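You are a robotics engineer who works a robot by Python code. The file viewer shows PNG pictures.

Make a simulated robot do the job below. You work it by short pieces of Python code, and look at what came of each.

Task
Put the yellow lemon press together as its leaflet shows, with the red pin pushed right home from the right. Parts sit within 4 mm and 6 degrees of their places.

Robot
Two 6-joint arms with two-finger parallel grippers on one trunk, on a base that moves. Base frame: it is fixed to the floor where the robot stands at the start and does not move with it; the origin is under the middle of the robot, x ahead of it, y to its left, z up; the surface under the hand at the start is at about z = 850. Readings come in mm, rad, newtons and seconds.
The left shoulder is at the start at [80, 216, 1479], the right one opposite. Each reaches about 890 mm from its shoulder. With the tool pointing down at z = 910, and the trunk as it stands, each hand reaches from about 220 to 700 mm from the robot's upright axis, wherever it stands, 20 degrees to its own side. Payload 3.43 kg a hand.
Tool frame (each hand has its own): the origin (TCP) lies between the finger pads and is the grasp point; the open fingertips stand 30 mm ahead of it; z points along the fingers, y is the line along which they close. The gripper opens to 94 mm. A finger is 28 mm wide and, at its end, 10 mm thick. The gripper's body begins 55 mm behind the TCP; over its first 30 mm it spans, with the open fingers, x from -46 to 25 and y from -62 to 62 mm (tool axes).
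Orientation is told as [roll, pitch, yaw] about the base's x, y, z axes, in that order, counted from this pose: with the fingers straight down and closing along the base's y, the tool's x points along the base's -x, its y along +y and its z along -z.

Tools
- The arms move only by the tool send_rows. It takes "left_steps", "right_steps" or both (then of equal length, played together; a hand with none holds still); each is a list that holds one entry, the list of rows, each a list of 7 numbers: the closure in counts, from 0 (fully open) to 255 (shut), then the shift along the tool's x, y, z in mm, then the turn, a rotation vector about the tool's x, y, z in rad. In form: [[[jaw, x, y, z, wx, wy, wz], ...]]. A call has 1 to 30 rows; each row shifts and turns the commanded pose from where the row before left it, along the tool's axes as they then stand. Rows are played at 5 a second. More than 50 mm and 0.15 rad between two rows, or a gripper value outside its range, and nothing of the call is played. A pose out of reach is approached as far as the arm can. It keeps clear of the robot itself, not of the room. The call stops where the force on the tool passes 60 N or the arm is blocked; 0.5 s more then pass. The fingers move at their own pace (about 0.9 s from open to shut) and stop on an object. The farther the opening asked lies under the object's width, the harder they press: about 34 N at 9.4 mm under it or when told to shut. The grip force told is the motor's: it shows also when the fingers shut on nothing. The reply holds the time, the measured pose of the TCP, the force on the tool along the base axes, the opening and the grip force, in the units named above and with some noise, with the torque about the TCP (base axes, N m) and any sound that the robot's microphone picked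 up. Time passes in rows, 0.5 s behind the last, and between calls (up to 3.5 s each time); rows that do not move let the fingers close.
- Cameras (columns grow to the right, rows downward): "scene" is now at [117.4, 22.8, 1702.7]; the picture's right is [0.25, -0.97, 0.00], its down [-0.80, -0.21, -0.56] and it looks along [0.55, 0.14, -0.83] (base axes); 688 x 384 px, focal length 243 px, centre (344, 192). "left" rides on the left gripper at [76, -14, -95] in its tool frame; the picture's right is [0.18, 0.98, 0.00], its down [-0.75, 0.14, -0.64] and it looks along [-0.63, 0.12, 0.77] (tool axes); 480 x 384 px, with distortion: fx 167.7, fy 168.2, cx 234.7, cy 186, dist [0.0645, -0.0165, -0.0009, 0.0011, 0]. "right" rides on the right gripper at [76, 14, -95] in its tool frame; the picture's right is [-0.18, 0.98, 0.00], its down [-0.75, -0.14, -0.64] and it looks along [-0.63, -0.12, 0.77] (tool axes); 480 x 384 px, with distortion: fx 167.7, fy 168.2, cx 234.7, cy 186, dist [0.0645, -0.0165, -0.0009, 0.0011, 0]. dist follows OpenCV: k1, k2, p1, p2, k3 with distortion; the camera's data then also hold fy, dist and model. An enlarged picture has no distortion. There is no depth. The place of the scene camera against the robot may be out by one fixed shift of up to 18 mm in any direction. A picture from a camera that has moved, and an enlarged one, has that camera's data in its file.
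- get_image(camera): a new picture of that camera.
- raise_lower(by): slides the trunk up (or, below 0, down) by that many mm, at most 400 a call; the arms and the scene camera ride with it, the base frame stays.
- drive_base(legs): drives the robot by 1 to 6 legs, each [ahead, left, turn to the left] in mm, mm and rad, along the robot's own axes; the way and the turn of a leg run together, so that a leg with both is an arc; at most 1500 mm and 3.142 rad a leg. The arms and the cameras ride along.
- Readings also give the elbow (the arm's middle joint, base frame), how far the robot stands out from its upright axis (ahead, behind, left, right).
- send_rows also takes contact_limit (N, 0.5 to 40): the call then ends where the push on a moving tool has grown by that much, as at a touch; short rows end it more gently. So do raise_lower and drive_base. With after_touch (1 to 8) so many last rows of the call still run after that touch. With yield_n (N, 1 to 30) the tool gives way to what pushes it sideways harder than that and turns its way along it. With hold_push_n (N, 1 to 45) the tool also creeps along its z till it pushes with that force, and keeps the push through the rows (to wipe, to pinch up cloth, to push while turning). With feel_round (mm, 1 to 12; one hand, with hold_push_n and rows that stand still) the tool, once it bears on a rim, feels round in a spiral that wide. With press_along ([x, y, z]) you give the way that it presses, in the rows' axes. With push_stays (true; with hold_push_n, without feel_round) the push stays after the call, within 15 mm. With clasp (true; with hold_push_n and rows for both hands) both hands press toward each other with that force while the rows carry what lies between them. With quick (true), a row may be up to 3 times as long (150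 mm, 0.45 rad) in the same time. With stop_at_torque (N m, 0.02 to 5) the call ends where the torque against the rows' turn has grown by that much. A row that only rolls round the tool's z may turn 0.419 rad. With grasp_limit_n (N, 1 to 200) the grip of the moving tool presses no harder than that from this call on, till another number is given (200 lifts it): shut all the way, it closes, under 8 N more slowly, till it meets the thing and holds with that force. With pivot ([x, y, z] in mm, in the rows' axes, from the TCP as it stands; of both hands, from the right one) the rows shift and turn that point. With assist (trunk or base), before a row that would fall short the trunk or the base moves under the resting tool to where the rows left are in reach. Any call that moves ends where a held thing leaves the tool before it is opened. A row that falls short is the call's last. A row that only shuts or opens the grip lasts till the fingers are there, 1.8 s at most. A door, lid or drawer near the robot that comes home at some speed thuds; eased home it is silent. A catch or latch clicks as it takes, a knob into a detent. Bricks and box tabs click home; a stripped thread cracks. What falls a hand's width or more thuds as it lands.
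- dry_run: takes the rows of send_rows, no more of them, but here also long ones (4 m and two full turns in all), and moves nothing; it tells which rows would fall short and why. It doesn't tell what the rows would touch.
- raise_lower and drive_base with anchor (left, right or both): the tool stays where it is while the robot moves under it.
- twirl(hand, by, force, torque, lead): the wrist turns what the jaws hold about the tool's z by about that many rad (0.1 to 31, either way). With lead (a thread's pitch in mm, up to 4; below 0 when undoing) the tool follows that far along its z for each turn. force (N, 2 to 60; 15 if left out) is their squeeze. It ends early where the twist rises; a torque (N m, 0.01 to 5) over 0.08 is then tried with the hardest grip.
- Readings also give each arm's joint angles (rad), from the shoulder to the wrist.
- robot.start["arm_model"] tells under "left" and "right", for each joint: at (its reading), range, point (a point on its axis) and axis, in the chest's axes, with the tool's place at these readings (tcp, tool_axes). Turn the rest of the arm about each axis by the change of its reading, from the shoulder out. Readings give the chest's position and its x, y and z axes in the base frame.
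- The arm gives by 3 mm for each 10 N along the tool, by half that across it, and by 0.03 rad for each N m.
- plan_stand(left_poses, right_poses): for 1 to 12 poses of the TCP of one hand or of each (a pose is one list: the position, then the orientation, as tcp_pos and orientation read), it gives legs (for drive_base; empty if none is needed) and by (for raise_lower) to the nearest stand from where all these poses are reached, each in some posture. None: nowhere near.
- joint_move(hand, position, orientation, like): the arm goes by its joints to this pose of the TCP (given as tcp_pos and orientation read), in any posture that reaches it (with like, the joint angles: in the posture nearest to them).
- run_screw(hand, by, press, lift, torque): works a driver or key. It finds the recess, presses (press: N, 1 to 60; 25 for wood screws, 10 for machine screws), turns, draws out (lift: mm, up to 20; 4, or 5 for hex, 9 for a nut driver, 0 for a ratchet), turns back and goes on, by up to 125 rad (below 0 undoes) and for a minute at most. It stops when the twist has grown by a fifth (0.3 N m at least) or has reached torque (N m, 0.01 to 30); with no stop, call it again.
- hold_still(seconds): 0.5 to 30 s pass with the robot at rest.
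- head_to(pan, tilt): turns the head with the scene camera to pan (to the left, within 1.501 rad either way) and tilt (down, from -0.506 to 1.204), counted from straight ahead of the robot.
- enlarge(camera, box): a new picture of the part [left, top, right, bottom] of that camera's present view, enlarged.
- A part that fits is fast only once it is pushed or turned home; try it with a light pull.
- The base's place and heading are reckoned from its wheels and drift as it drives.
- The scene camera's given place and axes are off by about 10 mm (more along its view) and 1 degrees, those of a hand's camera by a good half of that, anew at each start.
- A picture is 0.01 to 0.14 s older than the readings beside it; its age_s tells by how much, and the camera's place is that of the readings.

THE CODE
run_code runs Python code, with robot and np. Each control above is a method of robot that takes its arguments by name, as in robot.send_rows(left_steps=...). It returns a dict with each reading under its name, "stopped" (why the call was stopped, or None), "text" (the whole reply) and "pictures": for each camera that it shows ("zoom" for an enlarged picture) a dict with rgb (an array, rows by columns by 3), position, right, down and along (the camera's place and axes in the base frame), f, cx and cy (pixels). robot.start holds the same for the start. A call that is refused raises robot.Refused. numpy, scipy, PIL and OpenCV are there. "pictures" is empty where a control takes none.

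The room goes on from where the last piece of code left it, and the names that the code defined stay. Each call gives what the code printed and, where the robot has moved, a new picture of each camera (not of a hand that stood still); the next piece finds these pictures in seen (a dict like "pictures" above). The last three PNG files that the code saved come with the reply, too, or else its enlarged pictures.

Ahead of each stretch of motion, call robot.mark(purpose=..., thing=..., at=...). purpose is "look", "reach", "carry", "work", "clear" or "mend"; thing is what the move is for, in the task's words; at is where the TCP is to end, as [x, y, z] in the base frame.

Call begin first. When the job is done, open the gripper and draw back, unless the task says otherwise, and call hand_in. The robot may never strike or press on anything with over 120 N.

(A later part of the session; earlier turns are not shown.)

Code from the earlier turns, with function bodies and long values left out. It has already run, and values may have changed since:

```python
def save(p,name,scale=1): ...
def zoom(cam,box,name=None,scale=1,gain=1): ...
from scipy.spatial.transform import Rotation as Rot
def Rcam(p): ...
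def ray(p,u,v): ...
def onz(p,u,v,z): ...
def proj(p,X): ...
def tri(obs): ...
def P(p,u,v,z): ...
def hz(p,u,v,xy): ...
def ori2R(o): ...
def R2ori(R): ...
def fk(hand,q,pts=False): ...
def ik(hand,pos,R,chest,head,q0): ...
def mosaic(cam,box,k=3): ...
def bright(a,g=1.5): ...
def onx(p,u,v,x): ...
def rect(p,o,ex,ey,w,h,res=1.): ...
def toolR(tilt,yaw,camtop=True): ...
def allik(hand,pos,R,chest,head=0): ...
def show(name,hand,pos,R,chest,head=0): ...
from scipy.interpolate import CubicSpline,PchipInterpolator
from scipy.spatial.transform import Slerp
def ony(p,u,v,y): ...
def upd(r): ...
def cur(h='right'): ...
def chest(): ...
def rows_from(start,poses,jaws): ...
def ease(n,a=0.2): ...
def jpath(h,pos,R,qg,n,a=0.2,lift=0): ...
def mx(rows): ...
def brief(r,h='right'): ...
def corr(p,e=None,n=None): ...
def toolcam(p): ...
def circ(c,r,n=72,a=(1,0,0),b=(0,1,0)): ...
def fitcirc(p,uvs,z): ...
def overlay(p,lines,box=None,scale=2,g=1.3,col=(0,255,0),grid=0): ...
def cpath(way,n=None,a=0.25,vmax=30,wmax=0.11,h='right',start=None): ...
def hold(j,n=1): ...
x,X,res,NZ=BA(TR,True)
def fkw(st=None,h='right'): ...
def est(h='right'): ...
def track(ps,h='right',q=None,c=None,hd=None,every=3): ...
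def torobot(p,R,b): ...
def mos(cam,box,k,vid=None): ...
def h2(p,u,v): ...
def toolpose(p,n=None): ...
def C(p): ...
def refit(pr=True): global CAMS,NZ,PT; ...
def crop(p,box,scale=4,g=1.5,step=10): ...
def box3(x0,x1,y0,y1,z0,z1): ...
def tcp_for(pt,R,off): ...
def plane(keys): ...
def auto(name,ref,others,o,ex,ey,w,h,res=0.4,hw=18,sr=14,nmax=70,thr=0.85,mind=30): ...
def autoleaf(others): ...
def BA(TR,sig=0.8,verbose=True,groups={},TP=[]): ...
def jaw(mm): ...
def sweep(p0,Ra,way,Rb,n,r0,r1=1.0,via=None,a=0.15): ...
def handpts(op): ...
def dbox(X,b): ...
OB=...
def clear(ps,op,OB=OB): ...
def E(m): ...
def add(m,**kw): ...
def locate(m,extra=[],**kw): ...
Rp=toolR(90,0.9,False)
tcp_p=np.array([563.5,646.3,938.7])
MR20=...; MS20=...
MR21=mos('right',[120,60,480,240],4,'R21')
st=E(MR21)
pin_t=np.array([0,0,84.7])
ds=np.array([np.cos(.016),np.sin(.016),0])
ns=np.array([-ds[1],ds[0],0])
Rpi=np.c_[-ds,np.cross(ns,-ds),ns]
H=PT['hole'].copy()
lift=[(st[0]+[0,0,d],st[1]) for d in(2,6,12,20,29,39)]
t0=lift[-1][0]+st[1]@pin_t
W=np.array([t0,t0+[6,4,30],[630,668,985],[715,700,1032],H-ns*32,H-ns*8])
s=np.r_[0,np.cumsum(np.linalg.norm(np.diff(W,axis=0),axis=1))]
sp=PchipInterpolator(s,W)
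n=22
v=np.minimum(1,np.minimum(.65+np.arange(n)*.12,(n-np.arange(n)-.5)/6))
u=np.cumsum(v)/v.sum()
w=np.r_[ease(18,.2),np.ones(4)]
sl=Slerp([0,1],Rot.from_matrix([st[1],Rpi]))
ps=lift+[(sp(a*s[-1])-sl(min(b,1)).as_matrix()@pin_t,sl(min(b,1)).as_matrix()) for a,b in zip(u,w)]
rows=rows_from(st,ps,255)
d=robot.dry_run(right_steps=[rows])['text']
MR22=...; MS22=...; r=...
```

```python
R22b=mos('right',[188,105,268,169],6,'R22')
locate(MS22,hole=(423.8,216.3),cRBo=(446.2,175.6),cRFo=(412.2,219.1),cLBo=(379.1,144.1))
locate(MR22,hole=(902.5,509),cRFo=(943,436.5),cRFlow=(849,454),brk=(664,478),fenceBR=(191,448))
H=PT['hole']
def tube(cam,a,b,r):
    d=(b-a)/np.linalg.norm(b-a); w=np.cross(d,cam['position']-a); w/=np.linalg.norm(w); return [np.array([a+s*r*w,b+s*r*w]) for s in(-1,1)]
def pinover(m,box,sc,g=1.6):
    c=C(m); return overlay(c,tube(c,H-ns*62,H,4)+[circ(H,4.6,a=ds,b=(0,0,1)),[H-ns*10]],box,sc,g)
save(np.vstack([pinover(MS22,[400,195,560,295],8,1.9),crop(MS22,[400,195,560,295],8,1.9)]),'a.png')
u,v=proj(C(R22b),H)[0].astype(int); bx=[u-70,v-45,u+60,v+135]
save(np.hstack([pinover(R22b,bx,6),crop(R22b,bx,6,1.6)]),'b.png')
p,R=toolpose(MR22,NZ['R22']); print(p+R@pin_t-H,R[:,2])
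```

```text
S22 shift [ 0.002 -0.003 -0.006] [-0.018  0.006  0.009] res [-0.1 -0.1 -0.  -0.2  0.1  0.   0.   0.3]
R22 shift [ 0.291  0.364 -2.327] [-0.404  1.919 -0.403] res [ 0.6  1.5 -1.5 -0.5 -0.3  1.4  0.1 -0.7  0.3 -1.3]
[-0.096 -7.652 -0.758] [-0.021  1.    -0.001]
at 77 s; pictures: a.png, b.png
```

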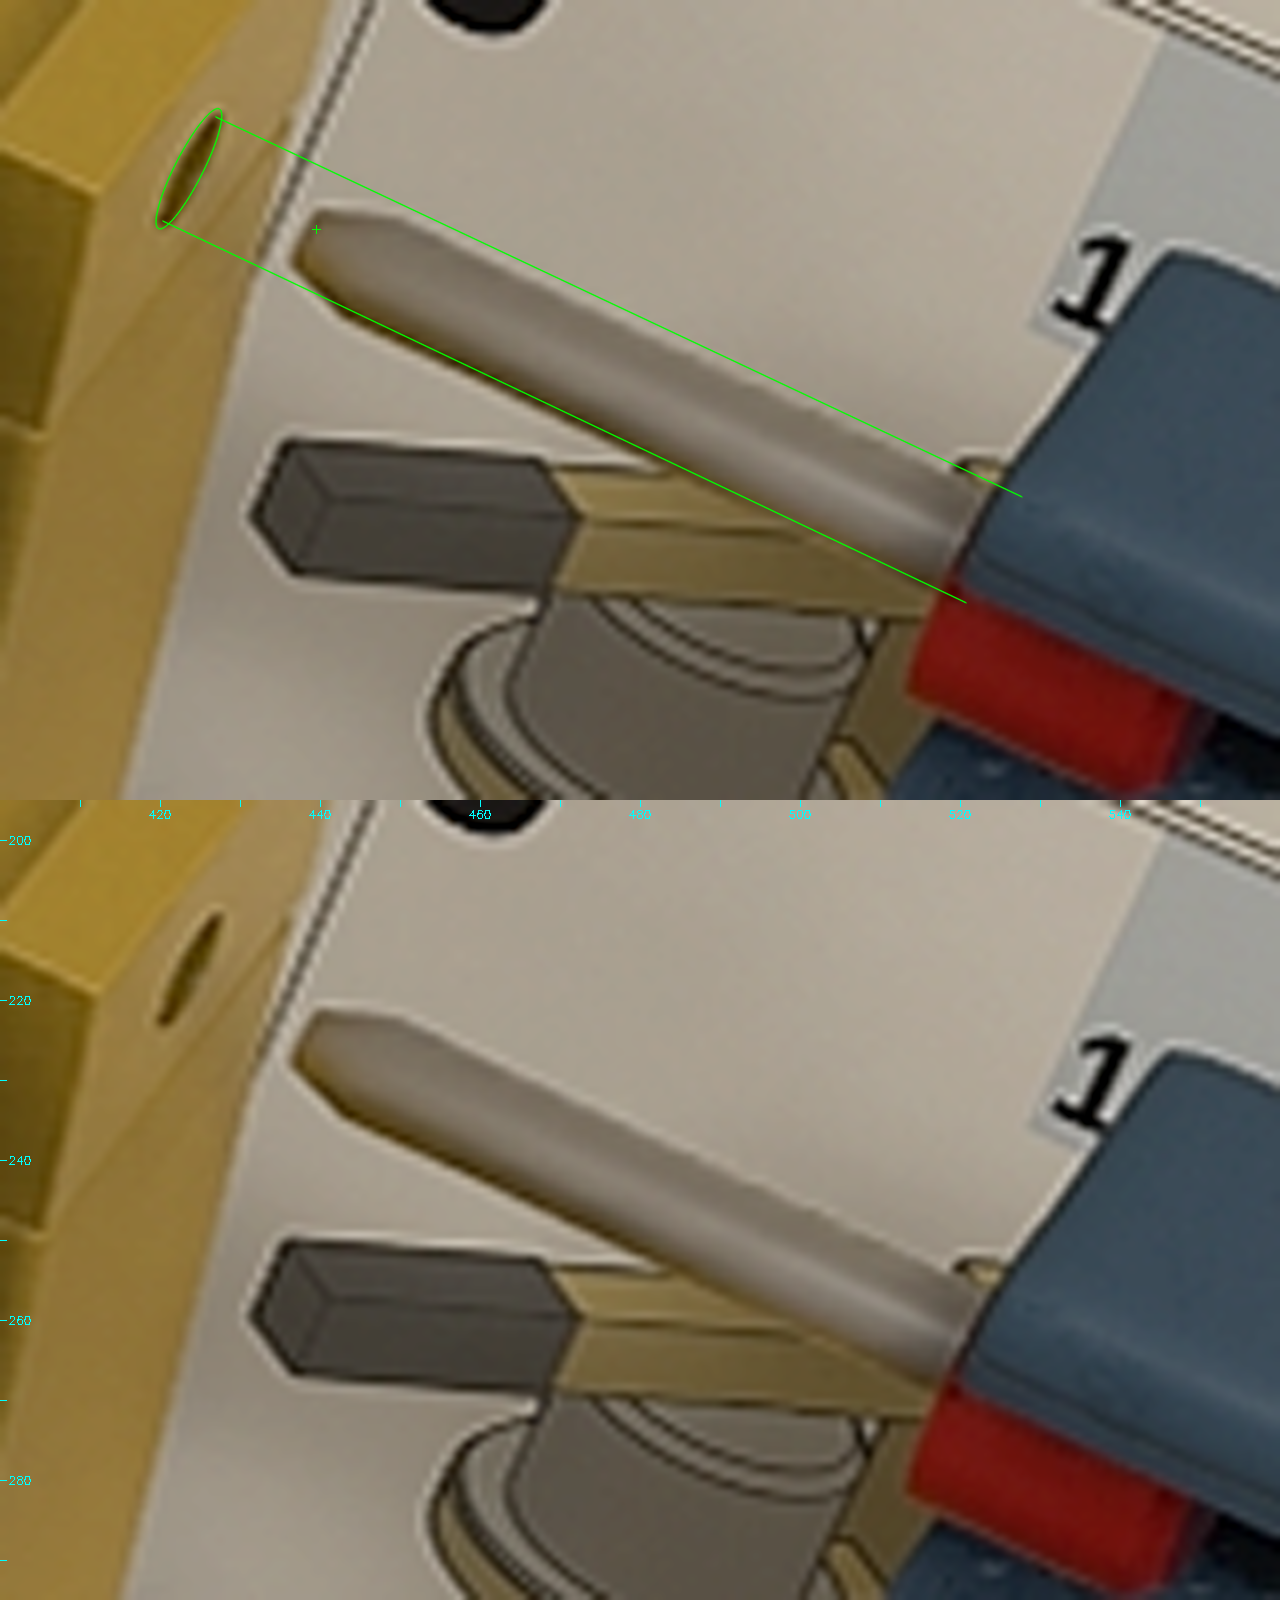

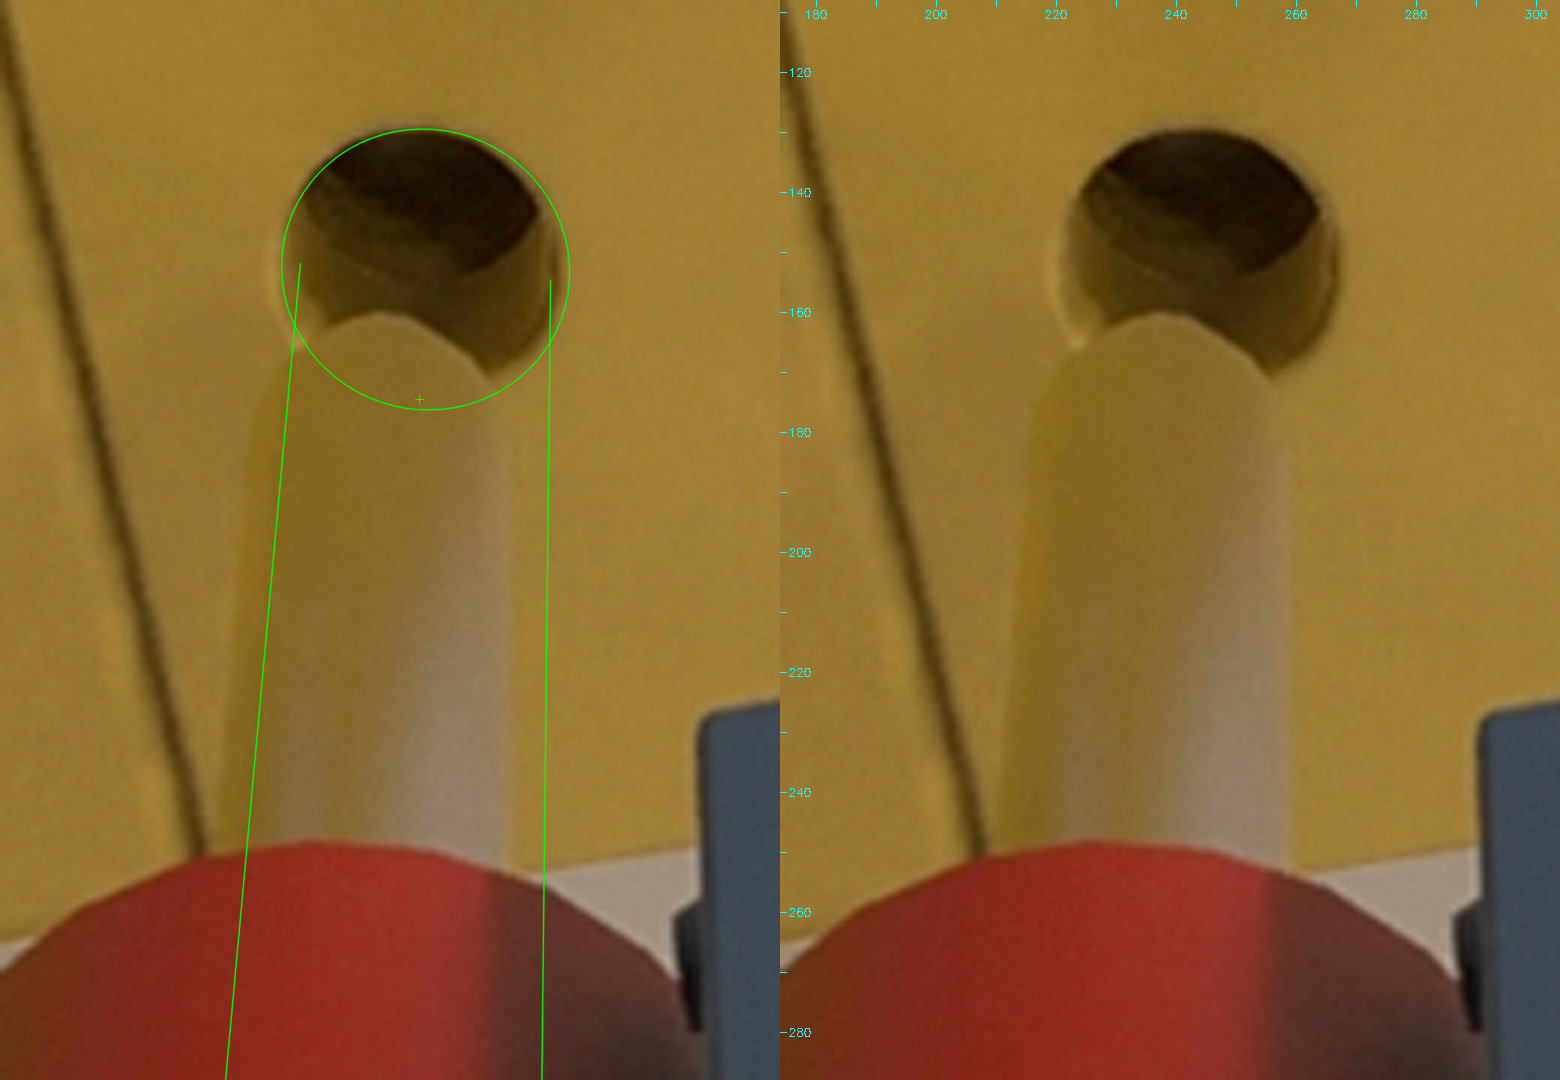

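```python
st=(p,R); t0=p+R@pin_t
Rn=Rot.from_rotvec(ds*0.007+np.array([0,0,-0.005])).as_matrix()@R
D=[1.5,4.5,8,11,14,17.5,21,25,29,33,37,41,45,49,53,56.5,59,61,62.5,64,65.5,67]
ps=[(t0+np.array([.3,0,.9])*min(1,(i+1)/2)+ns*d-Rn@pin_t,Rn) for i,d in enumerate(D)]
rows=rows_from(st,ps,255); print(robot.dry_run(right_steps=[rows])['text'])
robot.mark(purpose='work',thing='red pin',at=(t0+ns*61.5-Rn@pin_t).tolist())
r=upd(robot.send_rows(right_steps=[rows],contact_limit=9)); brief(r); p2,R2=est(); print((p2-p)@ns,p2+R2@pin_t-H)
MR23=mos('right',[0,0,300,240],4,'R23'); save(bright(MR23['rgb'],1.5),'a.png')
MS23=mos('scene',[325,120,440,245],6,'S23'); save(crop(MS23,[320,130,500,280],7,1.9),'b.png')
```

```text
every row is in reach
stopped: stopped in row 22 (right hand): the force on the tool changed by as much as was asked; the commanded pose now lies on the row's line, as far along as the tool got | pos [751.3, 743.7, 1039.8] ori [1.577, -0.001, 0.009] F [0.4, -3.8, -0.7] T [-0.05, 0.01, 0.0] open 20.2 34.5 q [-0.016, 0.684, 0.0, 0.578, 1.691, -1.227, -0.332] chest [93.4, 512.5, 1428.1] base [91.8, 511.4, 0.362]
  > right joints allow a turn about the tool's z of: [3.316, -2.618]
  > stopped in row 22 (right hand): the force on the tool changed by as much as was asked; the commanded pose now lies on the row's line, as far along as the tool got
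60.80865093127961 [ 0.135 53.166  1.321]
at 82 s; pictures: scene, right, a.png, b.png
```

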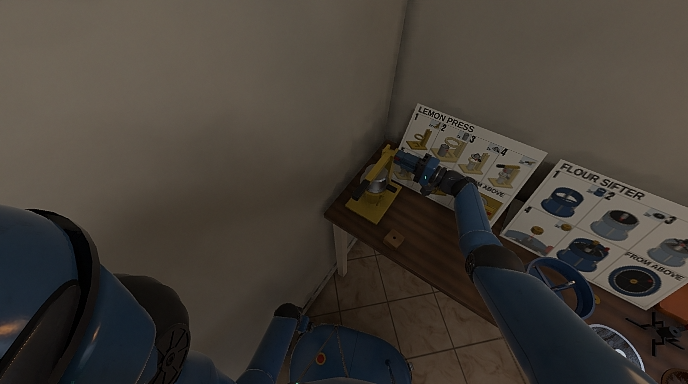

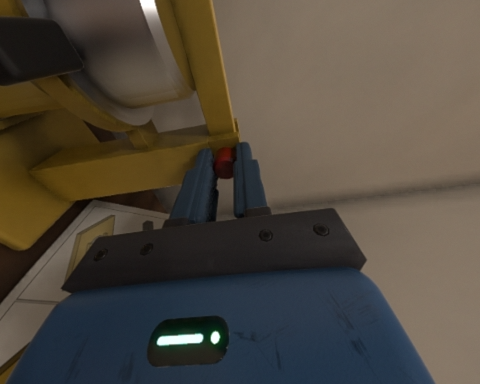

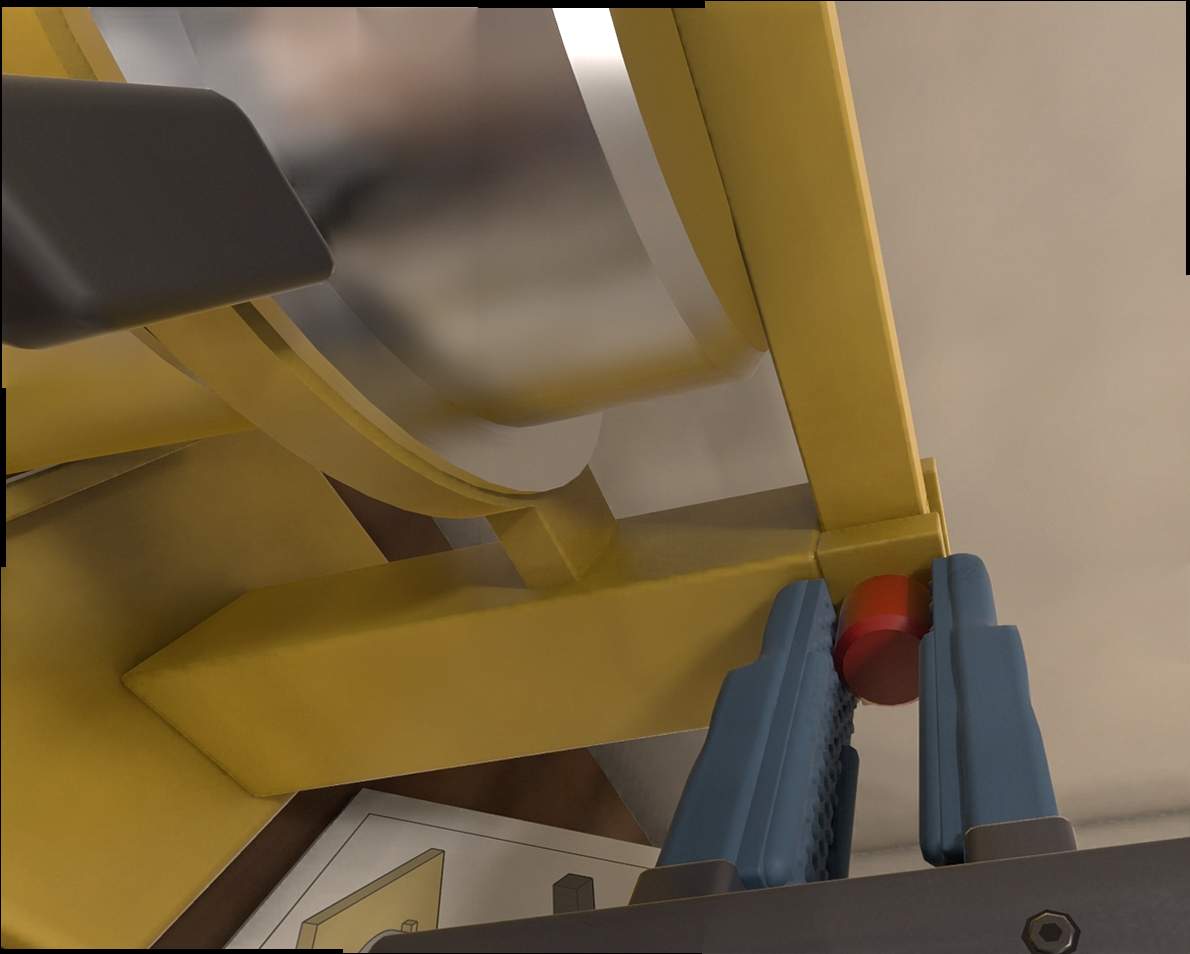

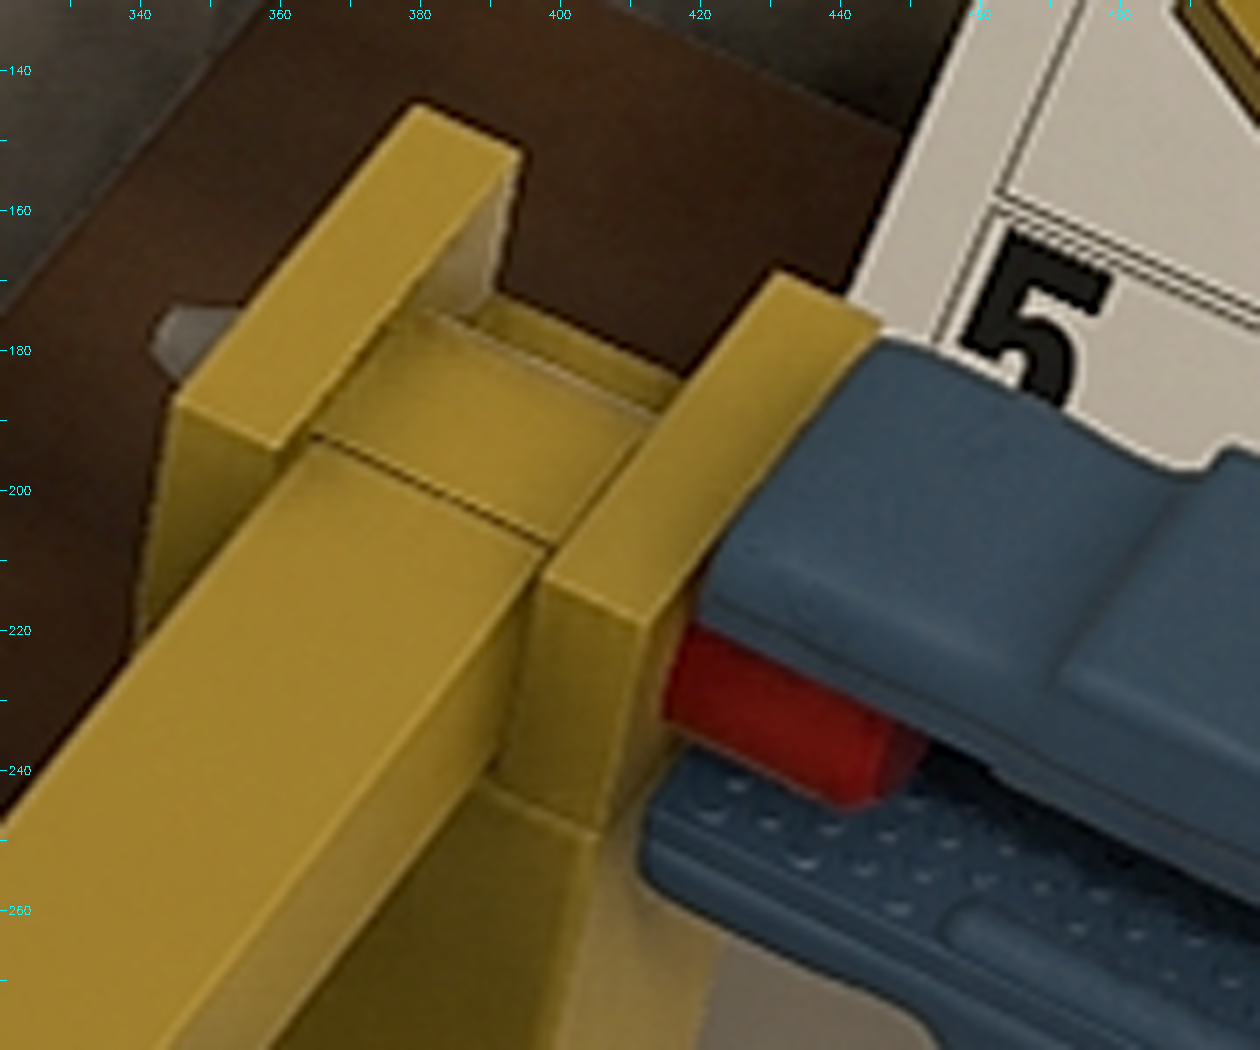

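```python
locate(MS23,cRBo=(446.0,175.6),cRFo=(412.2,219.1),cLBo=(379.1,144.2),cLFo=(344.6,187))
L=[circ(H,11,a=ds,b=(0,0,1)),circ(H-ns*16,11,a=ds,b=(0,0,1)),circ(H+ns*52,2.2,a=ds,b=(0,0,1))]
save(overlay(C(MS23),L,[320,130,500,280],7,1.9),'a.png')
def along(m,uv,off=0):
    o,d=ray(C(m),*uv); s=np.linalg.lstsq(np.c_[d,-ns],H+off-o,rcond=None)[0]; return s[1]
w=np.cross(ns,C(MS23)['position']-H); w/=np.linalg.norm(w); w*=-np.sign(w[2])
print('tip',along(MS23,(343,176.5)),'head face',along(MS23,(414.3,232.5),11*w)); print('before',along(MS22,(438,224.5)),along(MS22,(513.2,281.5),11*w))
```

```text
S23 shift [ 0.012 -0.006  0.004] [-0.015 -0.023 -0.004] res [-0.  -0.2  0.   0.  -0.   0.2  0.  -0.1]
tip 52.28816624888628 head face 0.450469010279656
before -9.456040785690305 -61.181924699115044
at 82 s; pictures: a.png
```

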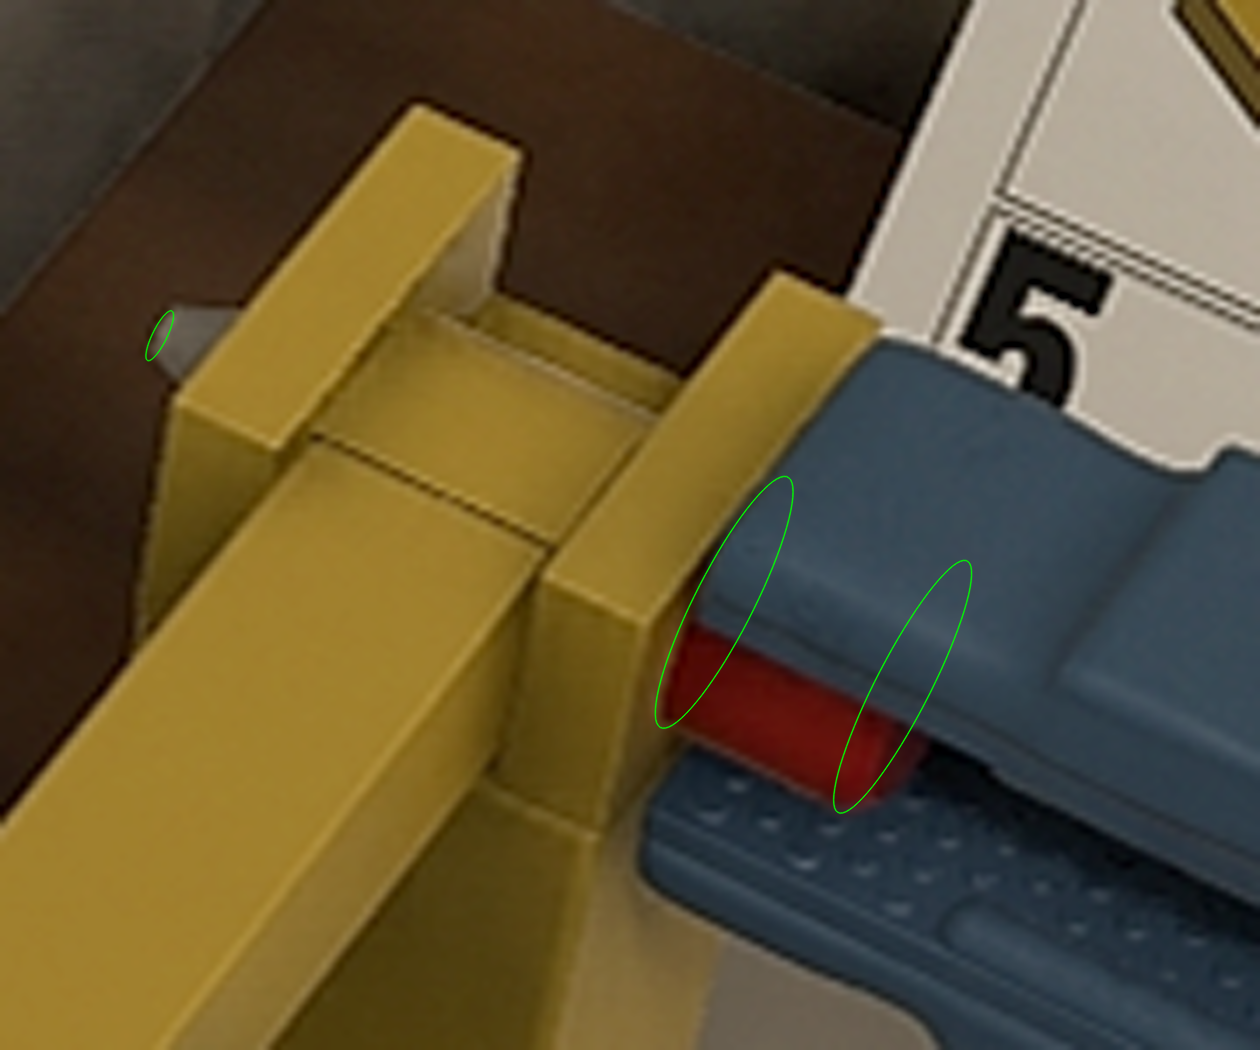

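```python
st=est()
ps=cpath([(st[0]-ns*45,st[1]),([720,630,1065],st[1]),([660,590,1085],st[1])],vmax=20,start=st,a=.3)
rows=hold(jaw(50),1)+rows_from(st,ps,[jaw(50)]*5+[0]*(len(ps)-5)); track(ps); print(clear(ps[3:],94))
d=robot.dry_run(right_steps=[rows])['text']; print(d)
if d.startswith('every'):
    robot.mark(purpose='clear',thing='red pin',at=ps[-1][0].tolist())
    r=upd(robot.send_rows(right_steps=[rows])); brief(r)
    MR24=mos('right',[40,0,300,220],4,'R24'); save(np.rot90(bright(MR24['rgb'],1.5)).copy(),'a.png')
    MS24=mos('scene',[325,120,440,245],6,'S24'); save(overlay(MS24,[],None,1.6,1.9),'b.png')
```

```text
0 [ 752.  742. 1040.] [-0.01  0.67  0.    0.6   1.69 -1.23 -0.32] 0.0 elb [ 482.  431. 1168.] wr [ 754.  537. 1039.]
3 [ 753.  710. 1040.] [ 0.04  0.61  0.    0.71  1.65 -1.28 -0.26] 0.0 elb [ 471.  412. 1153.] wr [ 755.  505. 1039.]
6 [ 739.  657. 1052.] [ 0.13  0.48  0.    0.98  1.6  -1.36 -0.12] 0.0 elb [ 438.  383. 1123.] wr [ 741.  452. 1051.]
9 [ 706.  616. 1071.] [ 0.2   0.33  0.    1.28  1.57 -1.43  0.03] 0.0 elb [ 393.  362. 1097.] wr [ 708.  411. 1070.]
12 [ 668.  593. 1083.] [ 0.24  0.2   0.    1.48  1.56 -1.46  0.12] 0.0 elb [ 353.  351. 1081.] wr [ 670.  388. 1082.]
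14 [ 660.  590. 1085.] [ 0.25  0.18  0.    1.52  1.56 -1.47  0.13] 0.0 elb [ 344.  350. 1078.] wr [ 662.  385. 1084.]
{'ring': 21, 'col': 35, 'pin': 126, 'blk': 147, 'table': 121, 'plate': 112, 'wall': 185, 'lev': 55, 'dome': 39, 'sh': 56}
every row is in reach
stopped: None | pos [660.6, 588.9, 1084.6] ori [1.573, -0.008, 0.015] F [0.1, -0.3, 0.4] T [-0.04, -0.02, 0.0] open 93.9 0.0 q [0.25, 0.185, 0.0, 1.515, 1.562, -1.477, 0.122] chest [93.4, 513.0, 1428.1] base [91.8, 511.3, 0.361]
  > right joints allow a turn about the tool's z of: [2.793, -3.142]
at 86 s; pictures: scene, right, a.png, b.png
```

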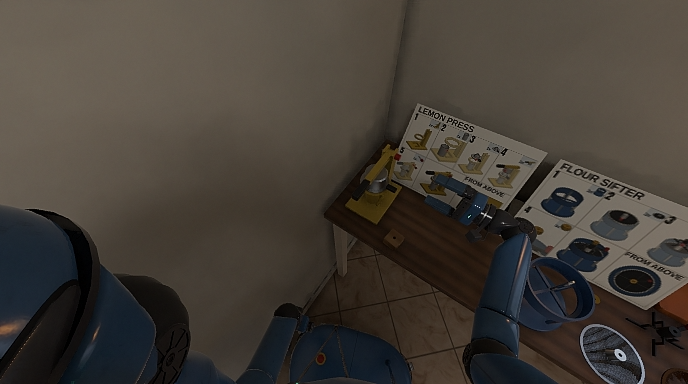

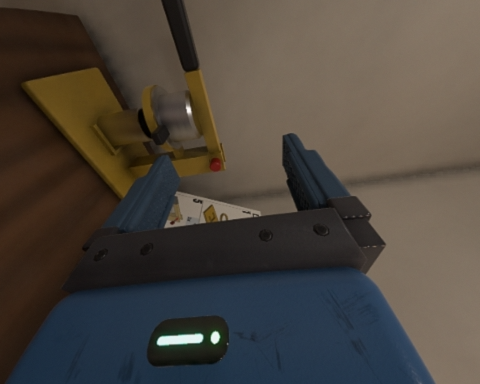

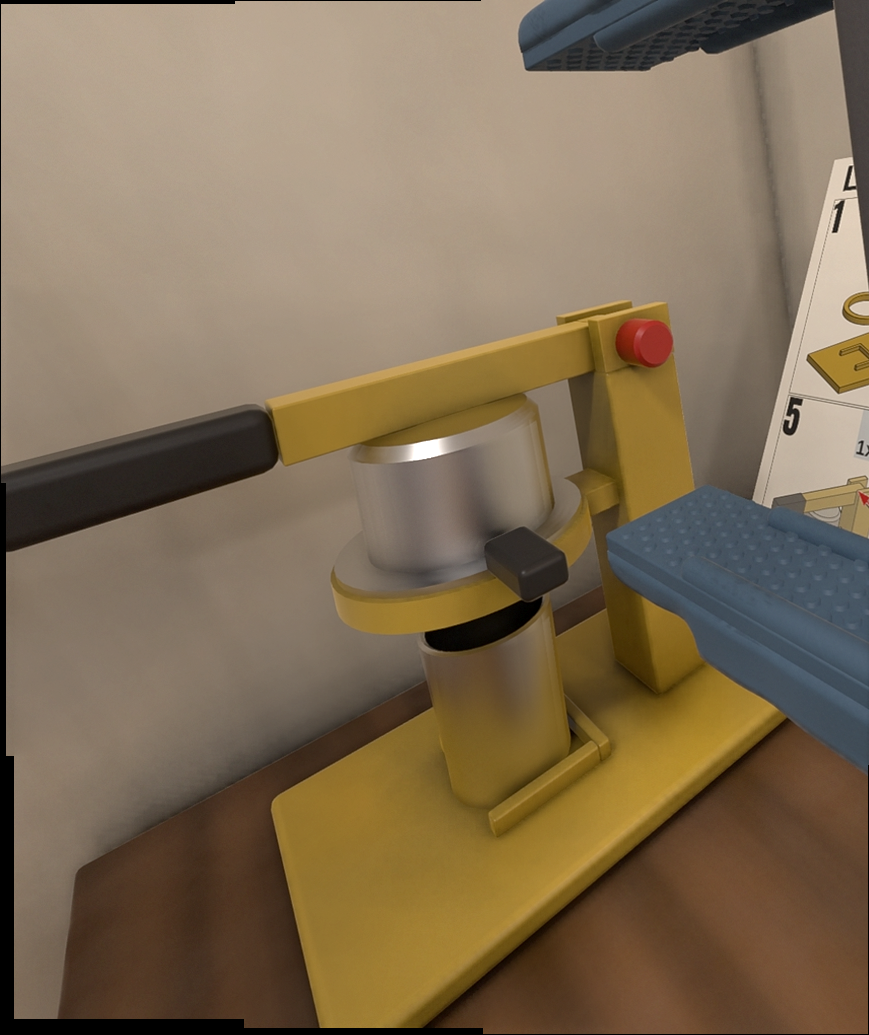

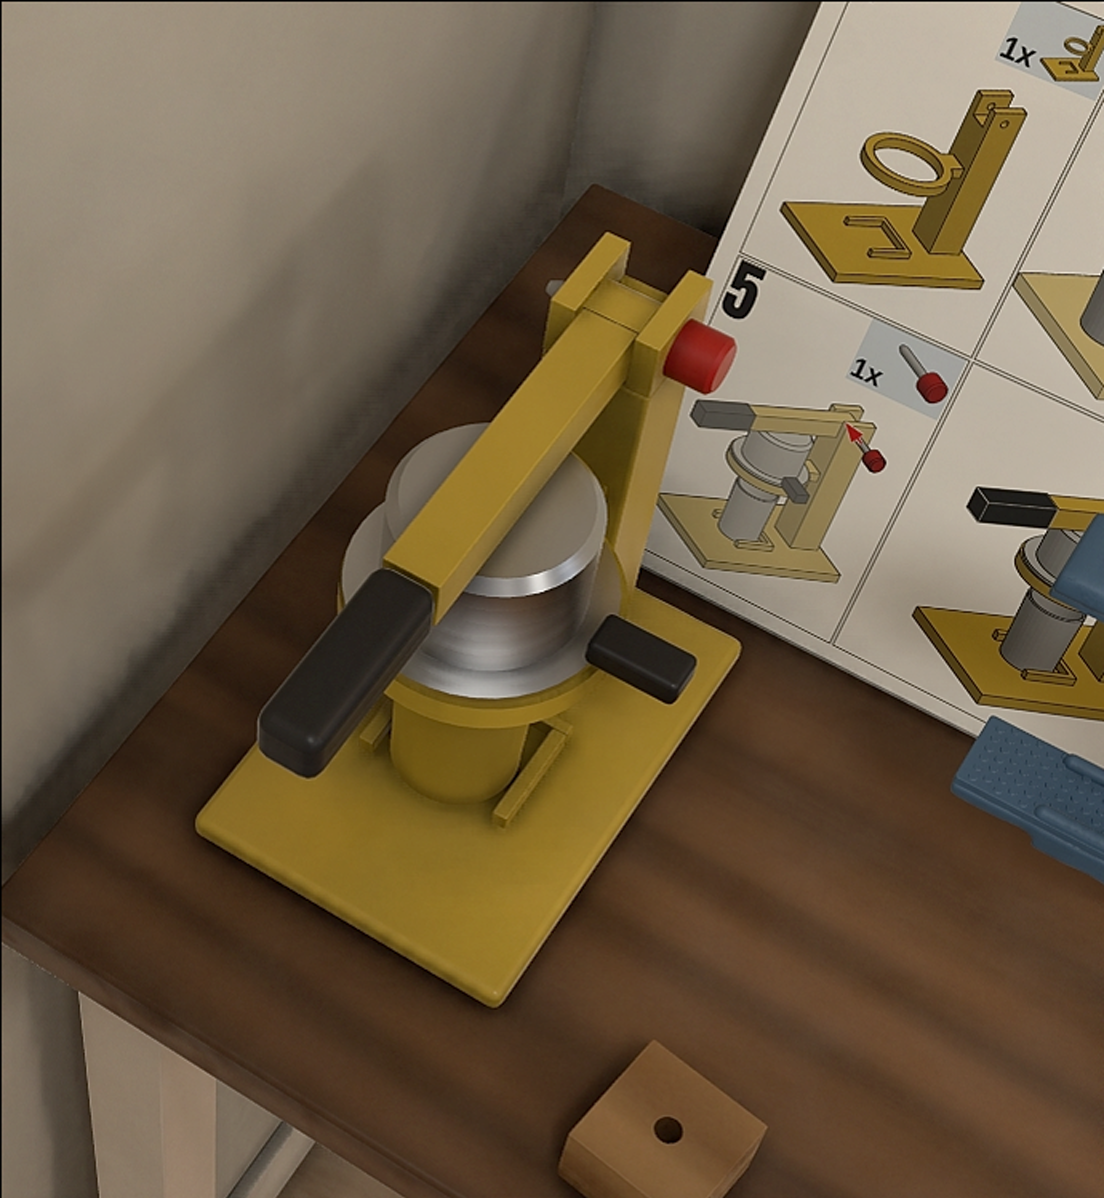

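```python
locate(MS24,cRBo=(446.0,175.6),cRFo=(412.2,219.1),cLBo=(379.1,144.2),cLFo=(344.6,187))
Hc=H+ns*21.5; ax=Hc-ds*85; print(ax)
def sb(x0,x1,y0,y1,z0,z1): return [np.array([ax*[1,1,0]+ds*q[0]+ns*q[1]+[0,0,q[2]] for q in l]) for l in box3(x0,x1,y0,y1,z0,z1)]
L=[circ(H,11,a=ds,b=(0,0,1)),circ(H-ns*18,9,a=ds,b=(0,0,1)),circ([*ax[:2],976.7],50),circ([*ax[:2],864],25.5)]+sb(-8,8,-82,-47,973,986)+sb(-60,72,-11,11,1028.3,1050.3)
save(overlay(C(MS24),L,[190,130,480,540],3,1.9),'a.png')
z=zoom('scene',[470,230,688,384],'b.png',1.5,1.5)
```

```text
S24 shift [ 0.023 -0.025  0.008] [-0.046 -0.048 -0.041] res [-0.  -0.2  0.1  0.  -0.   0.2  0.  -0.1]
[ 665.506  795.894 1039.254]
at 86 s; pictures: a.png, b.png
```

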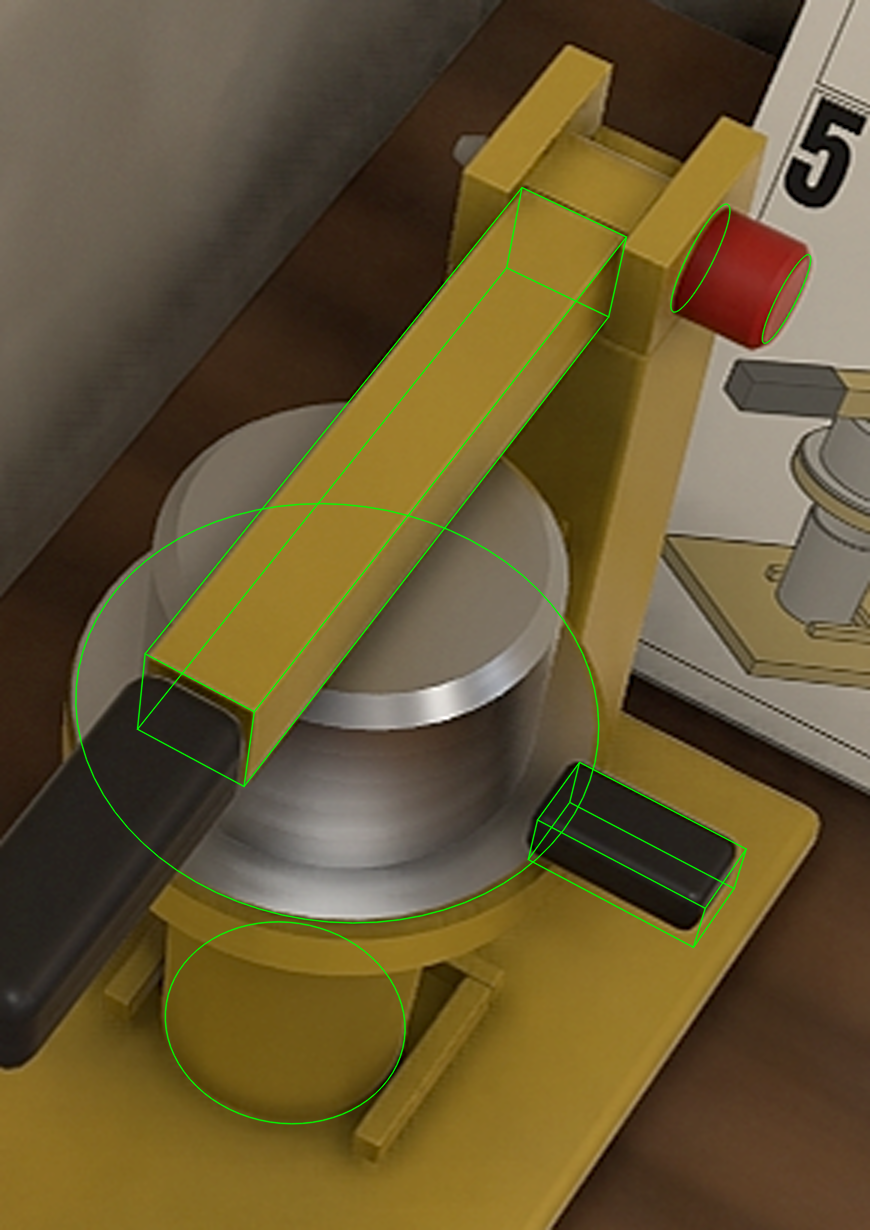

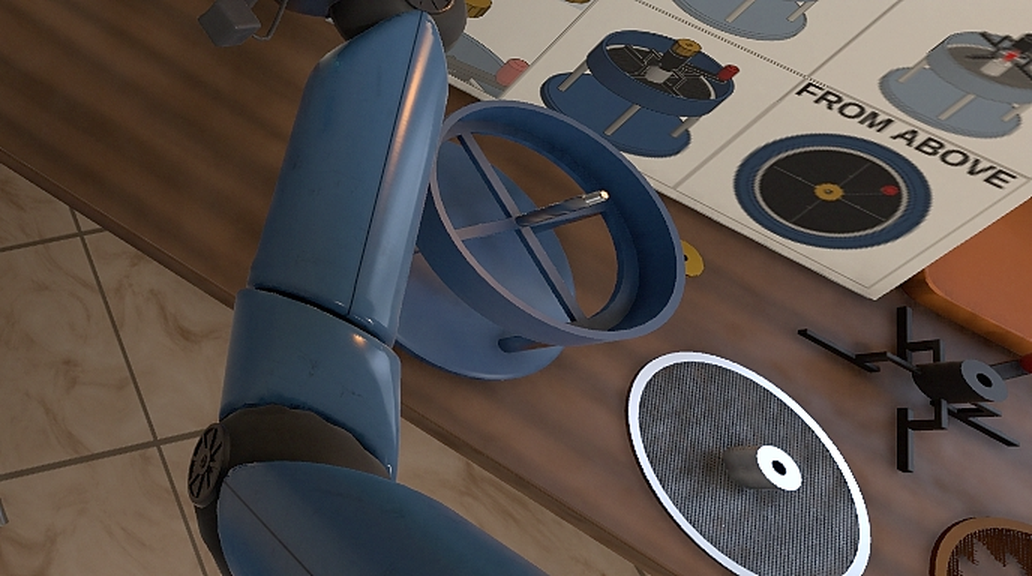

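Request:
hand_in()

```text
Handed in.
```

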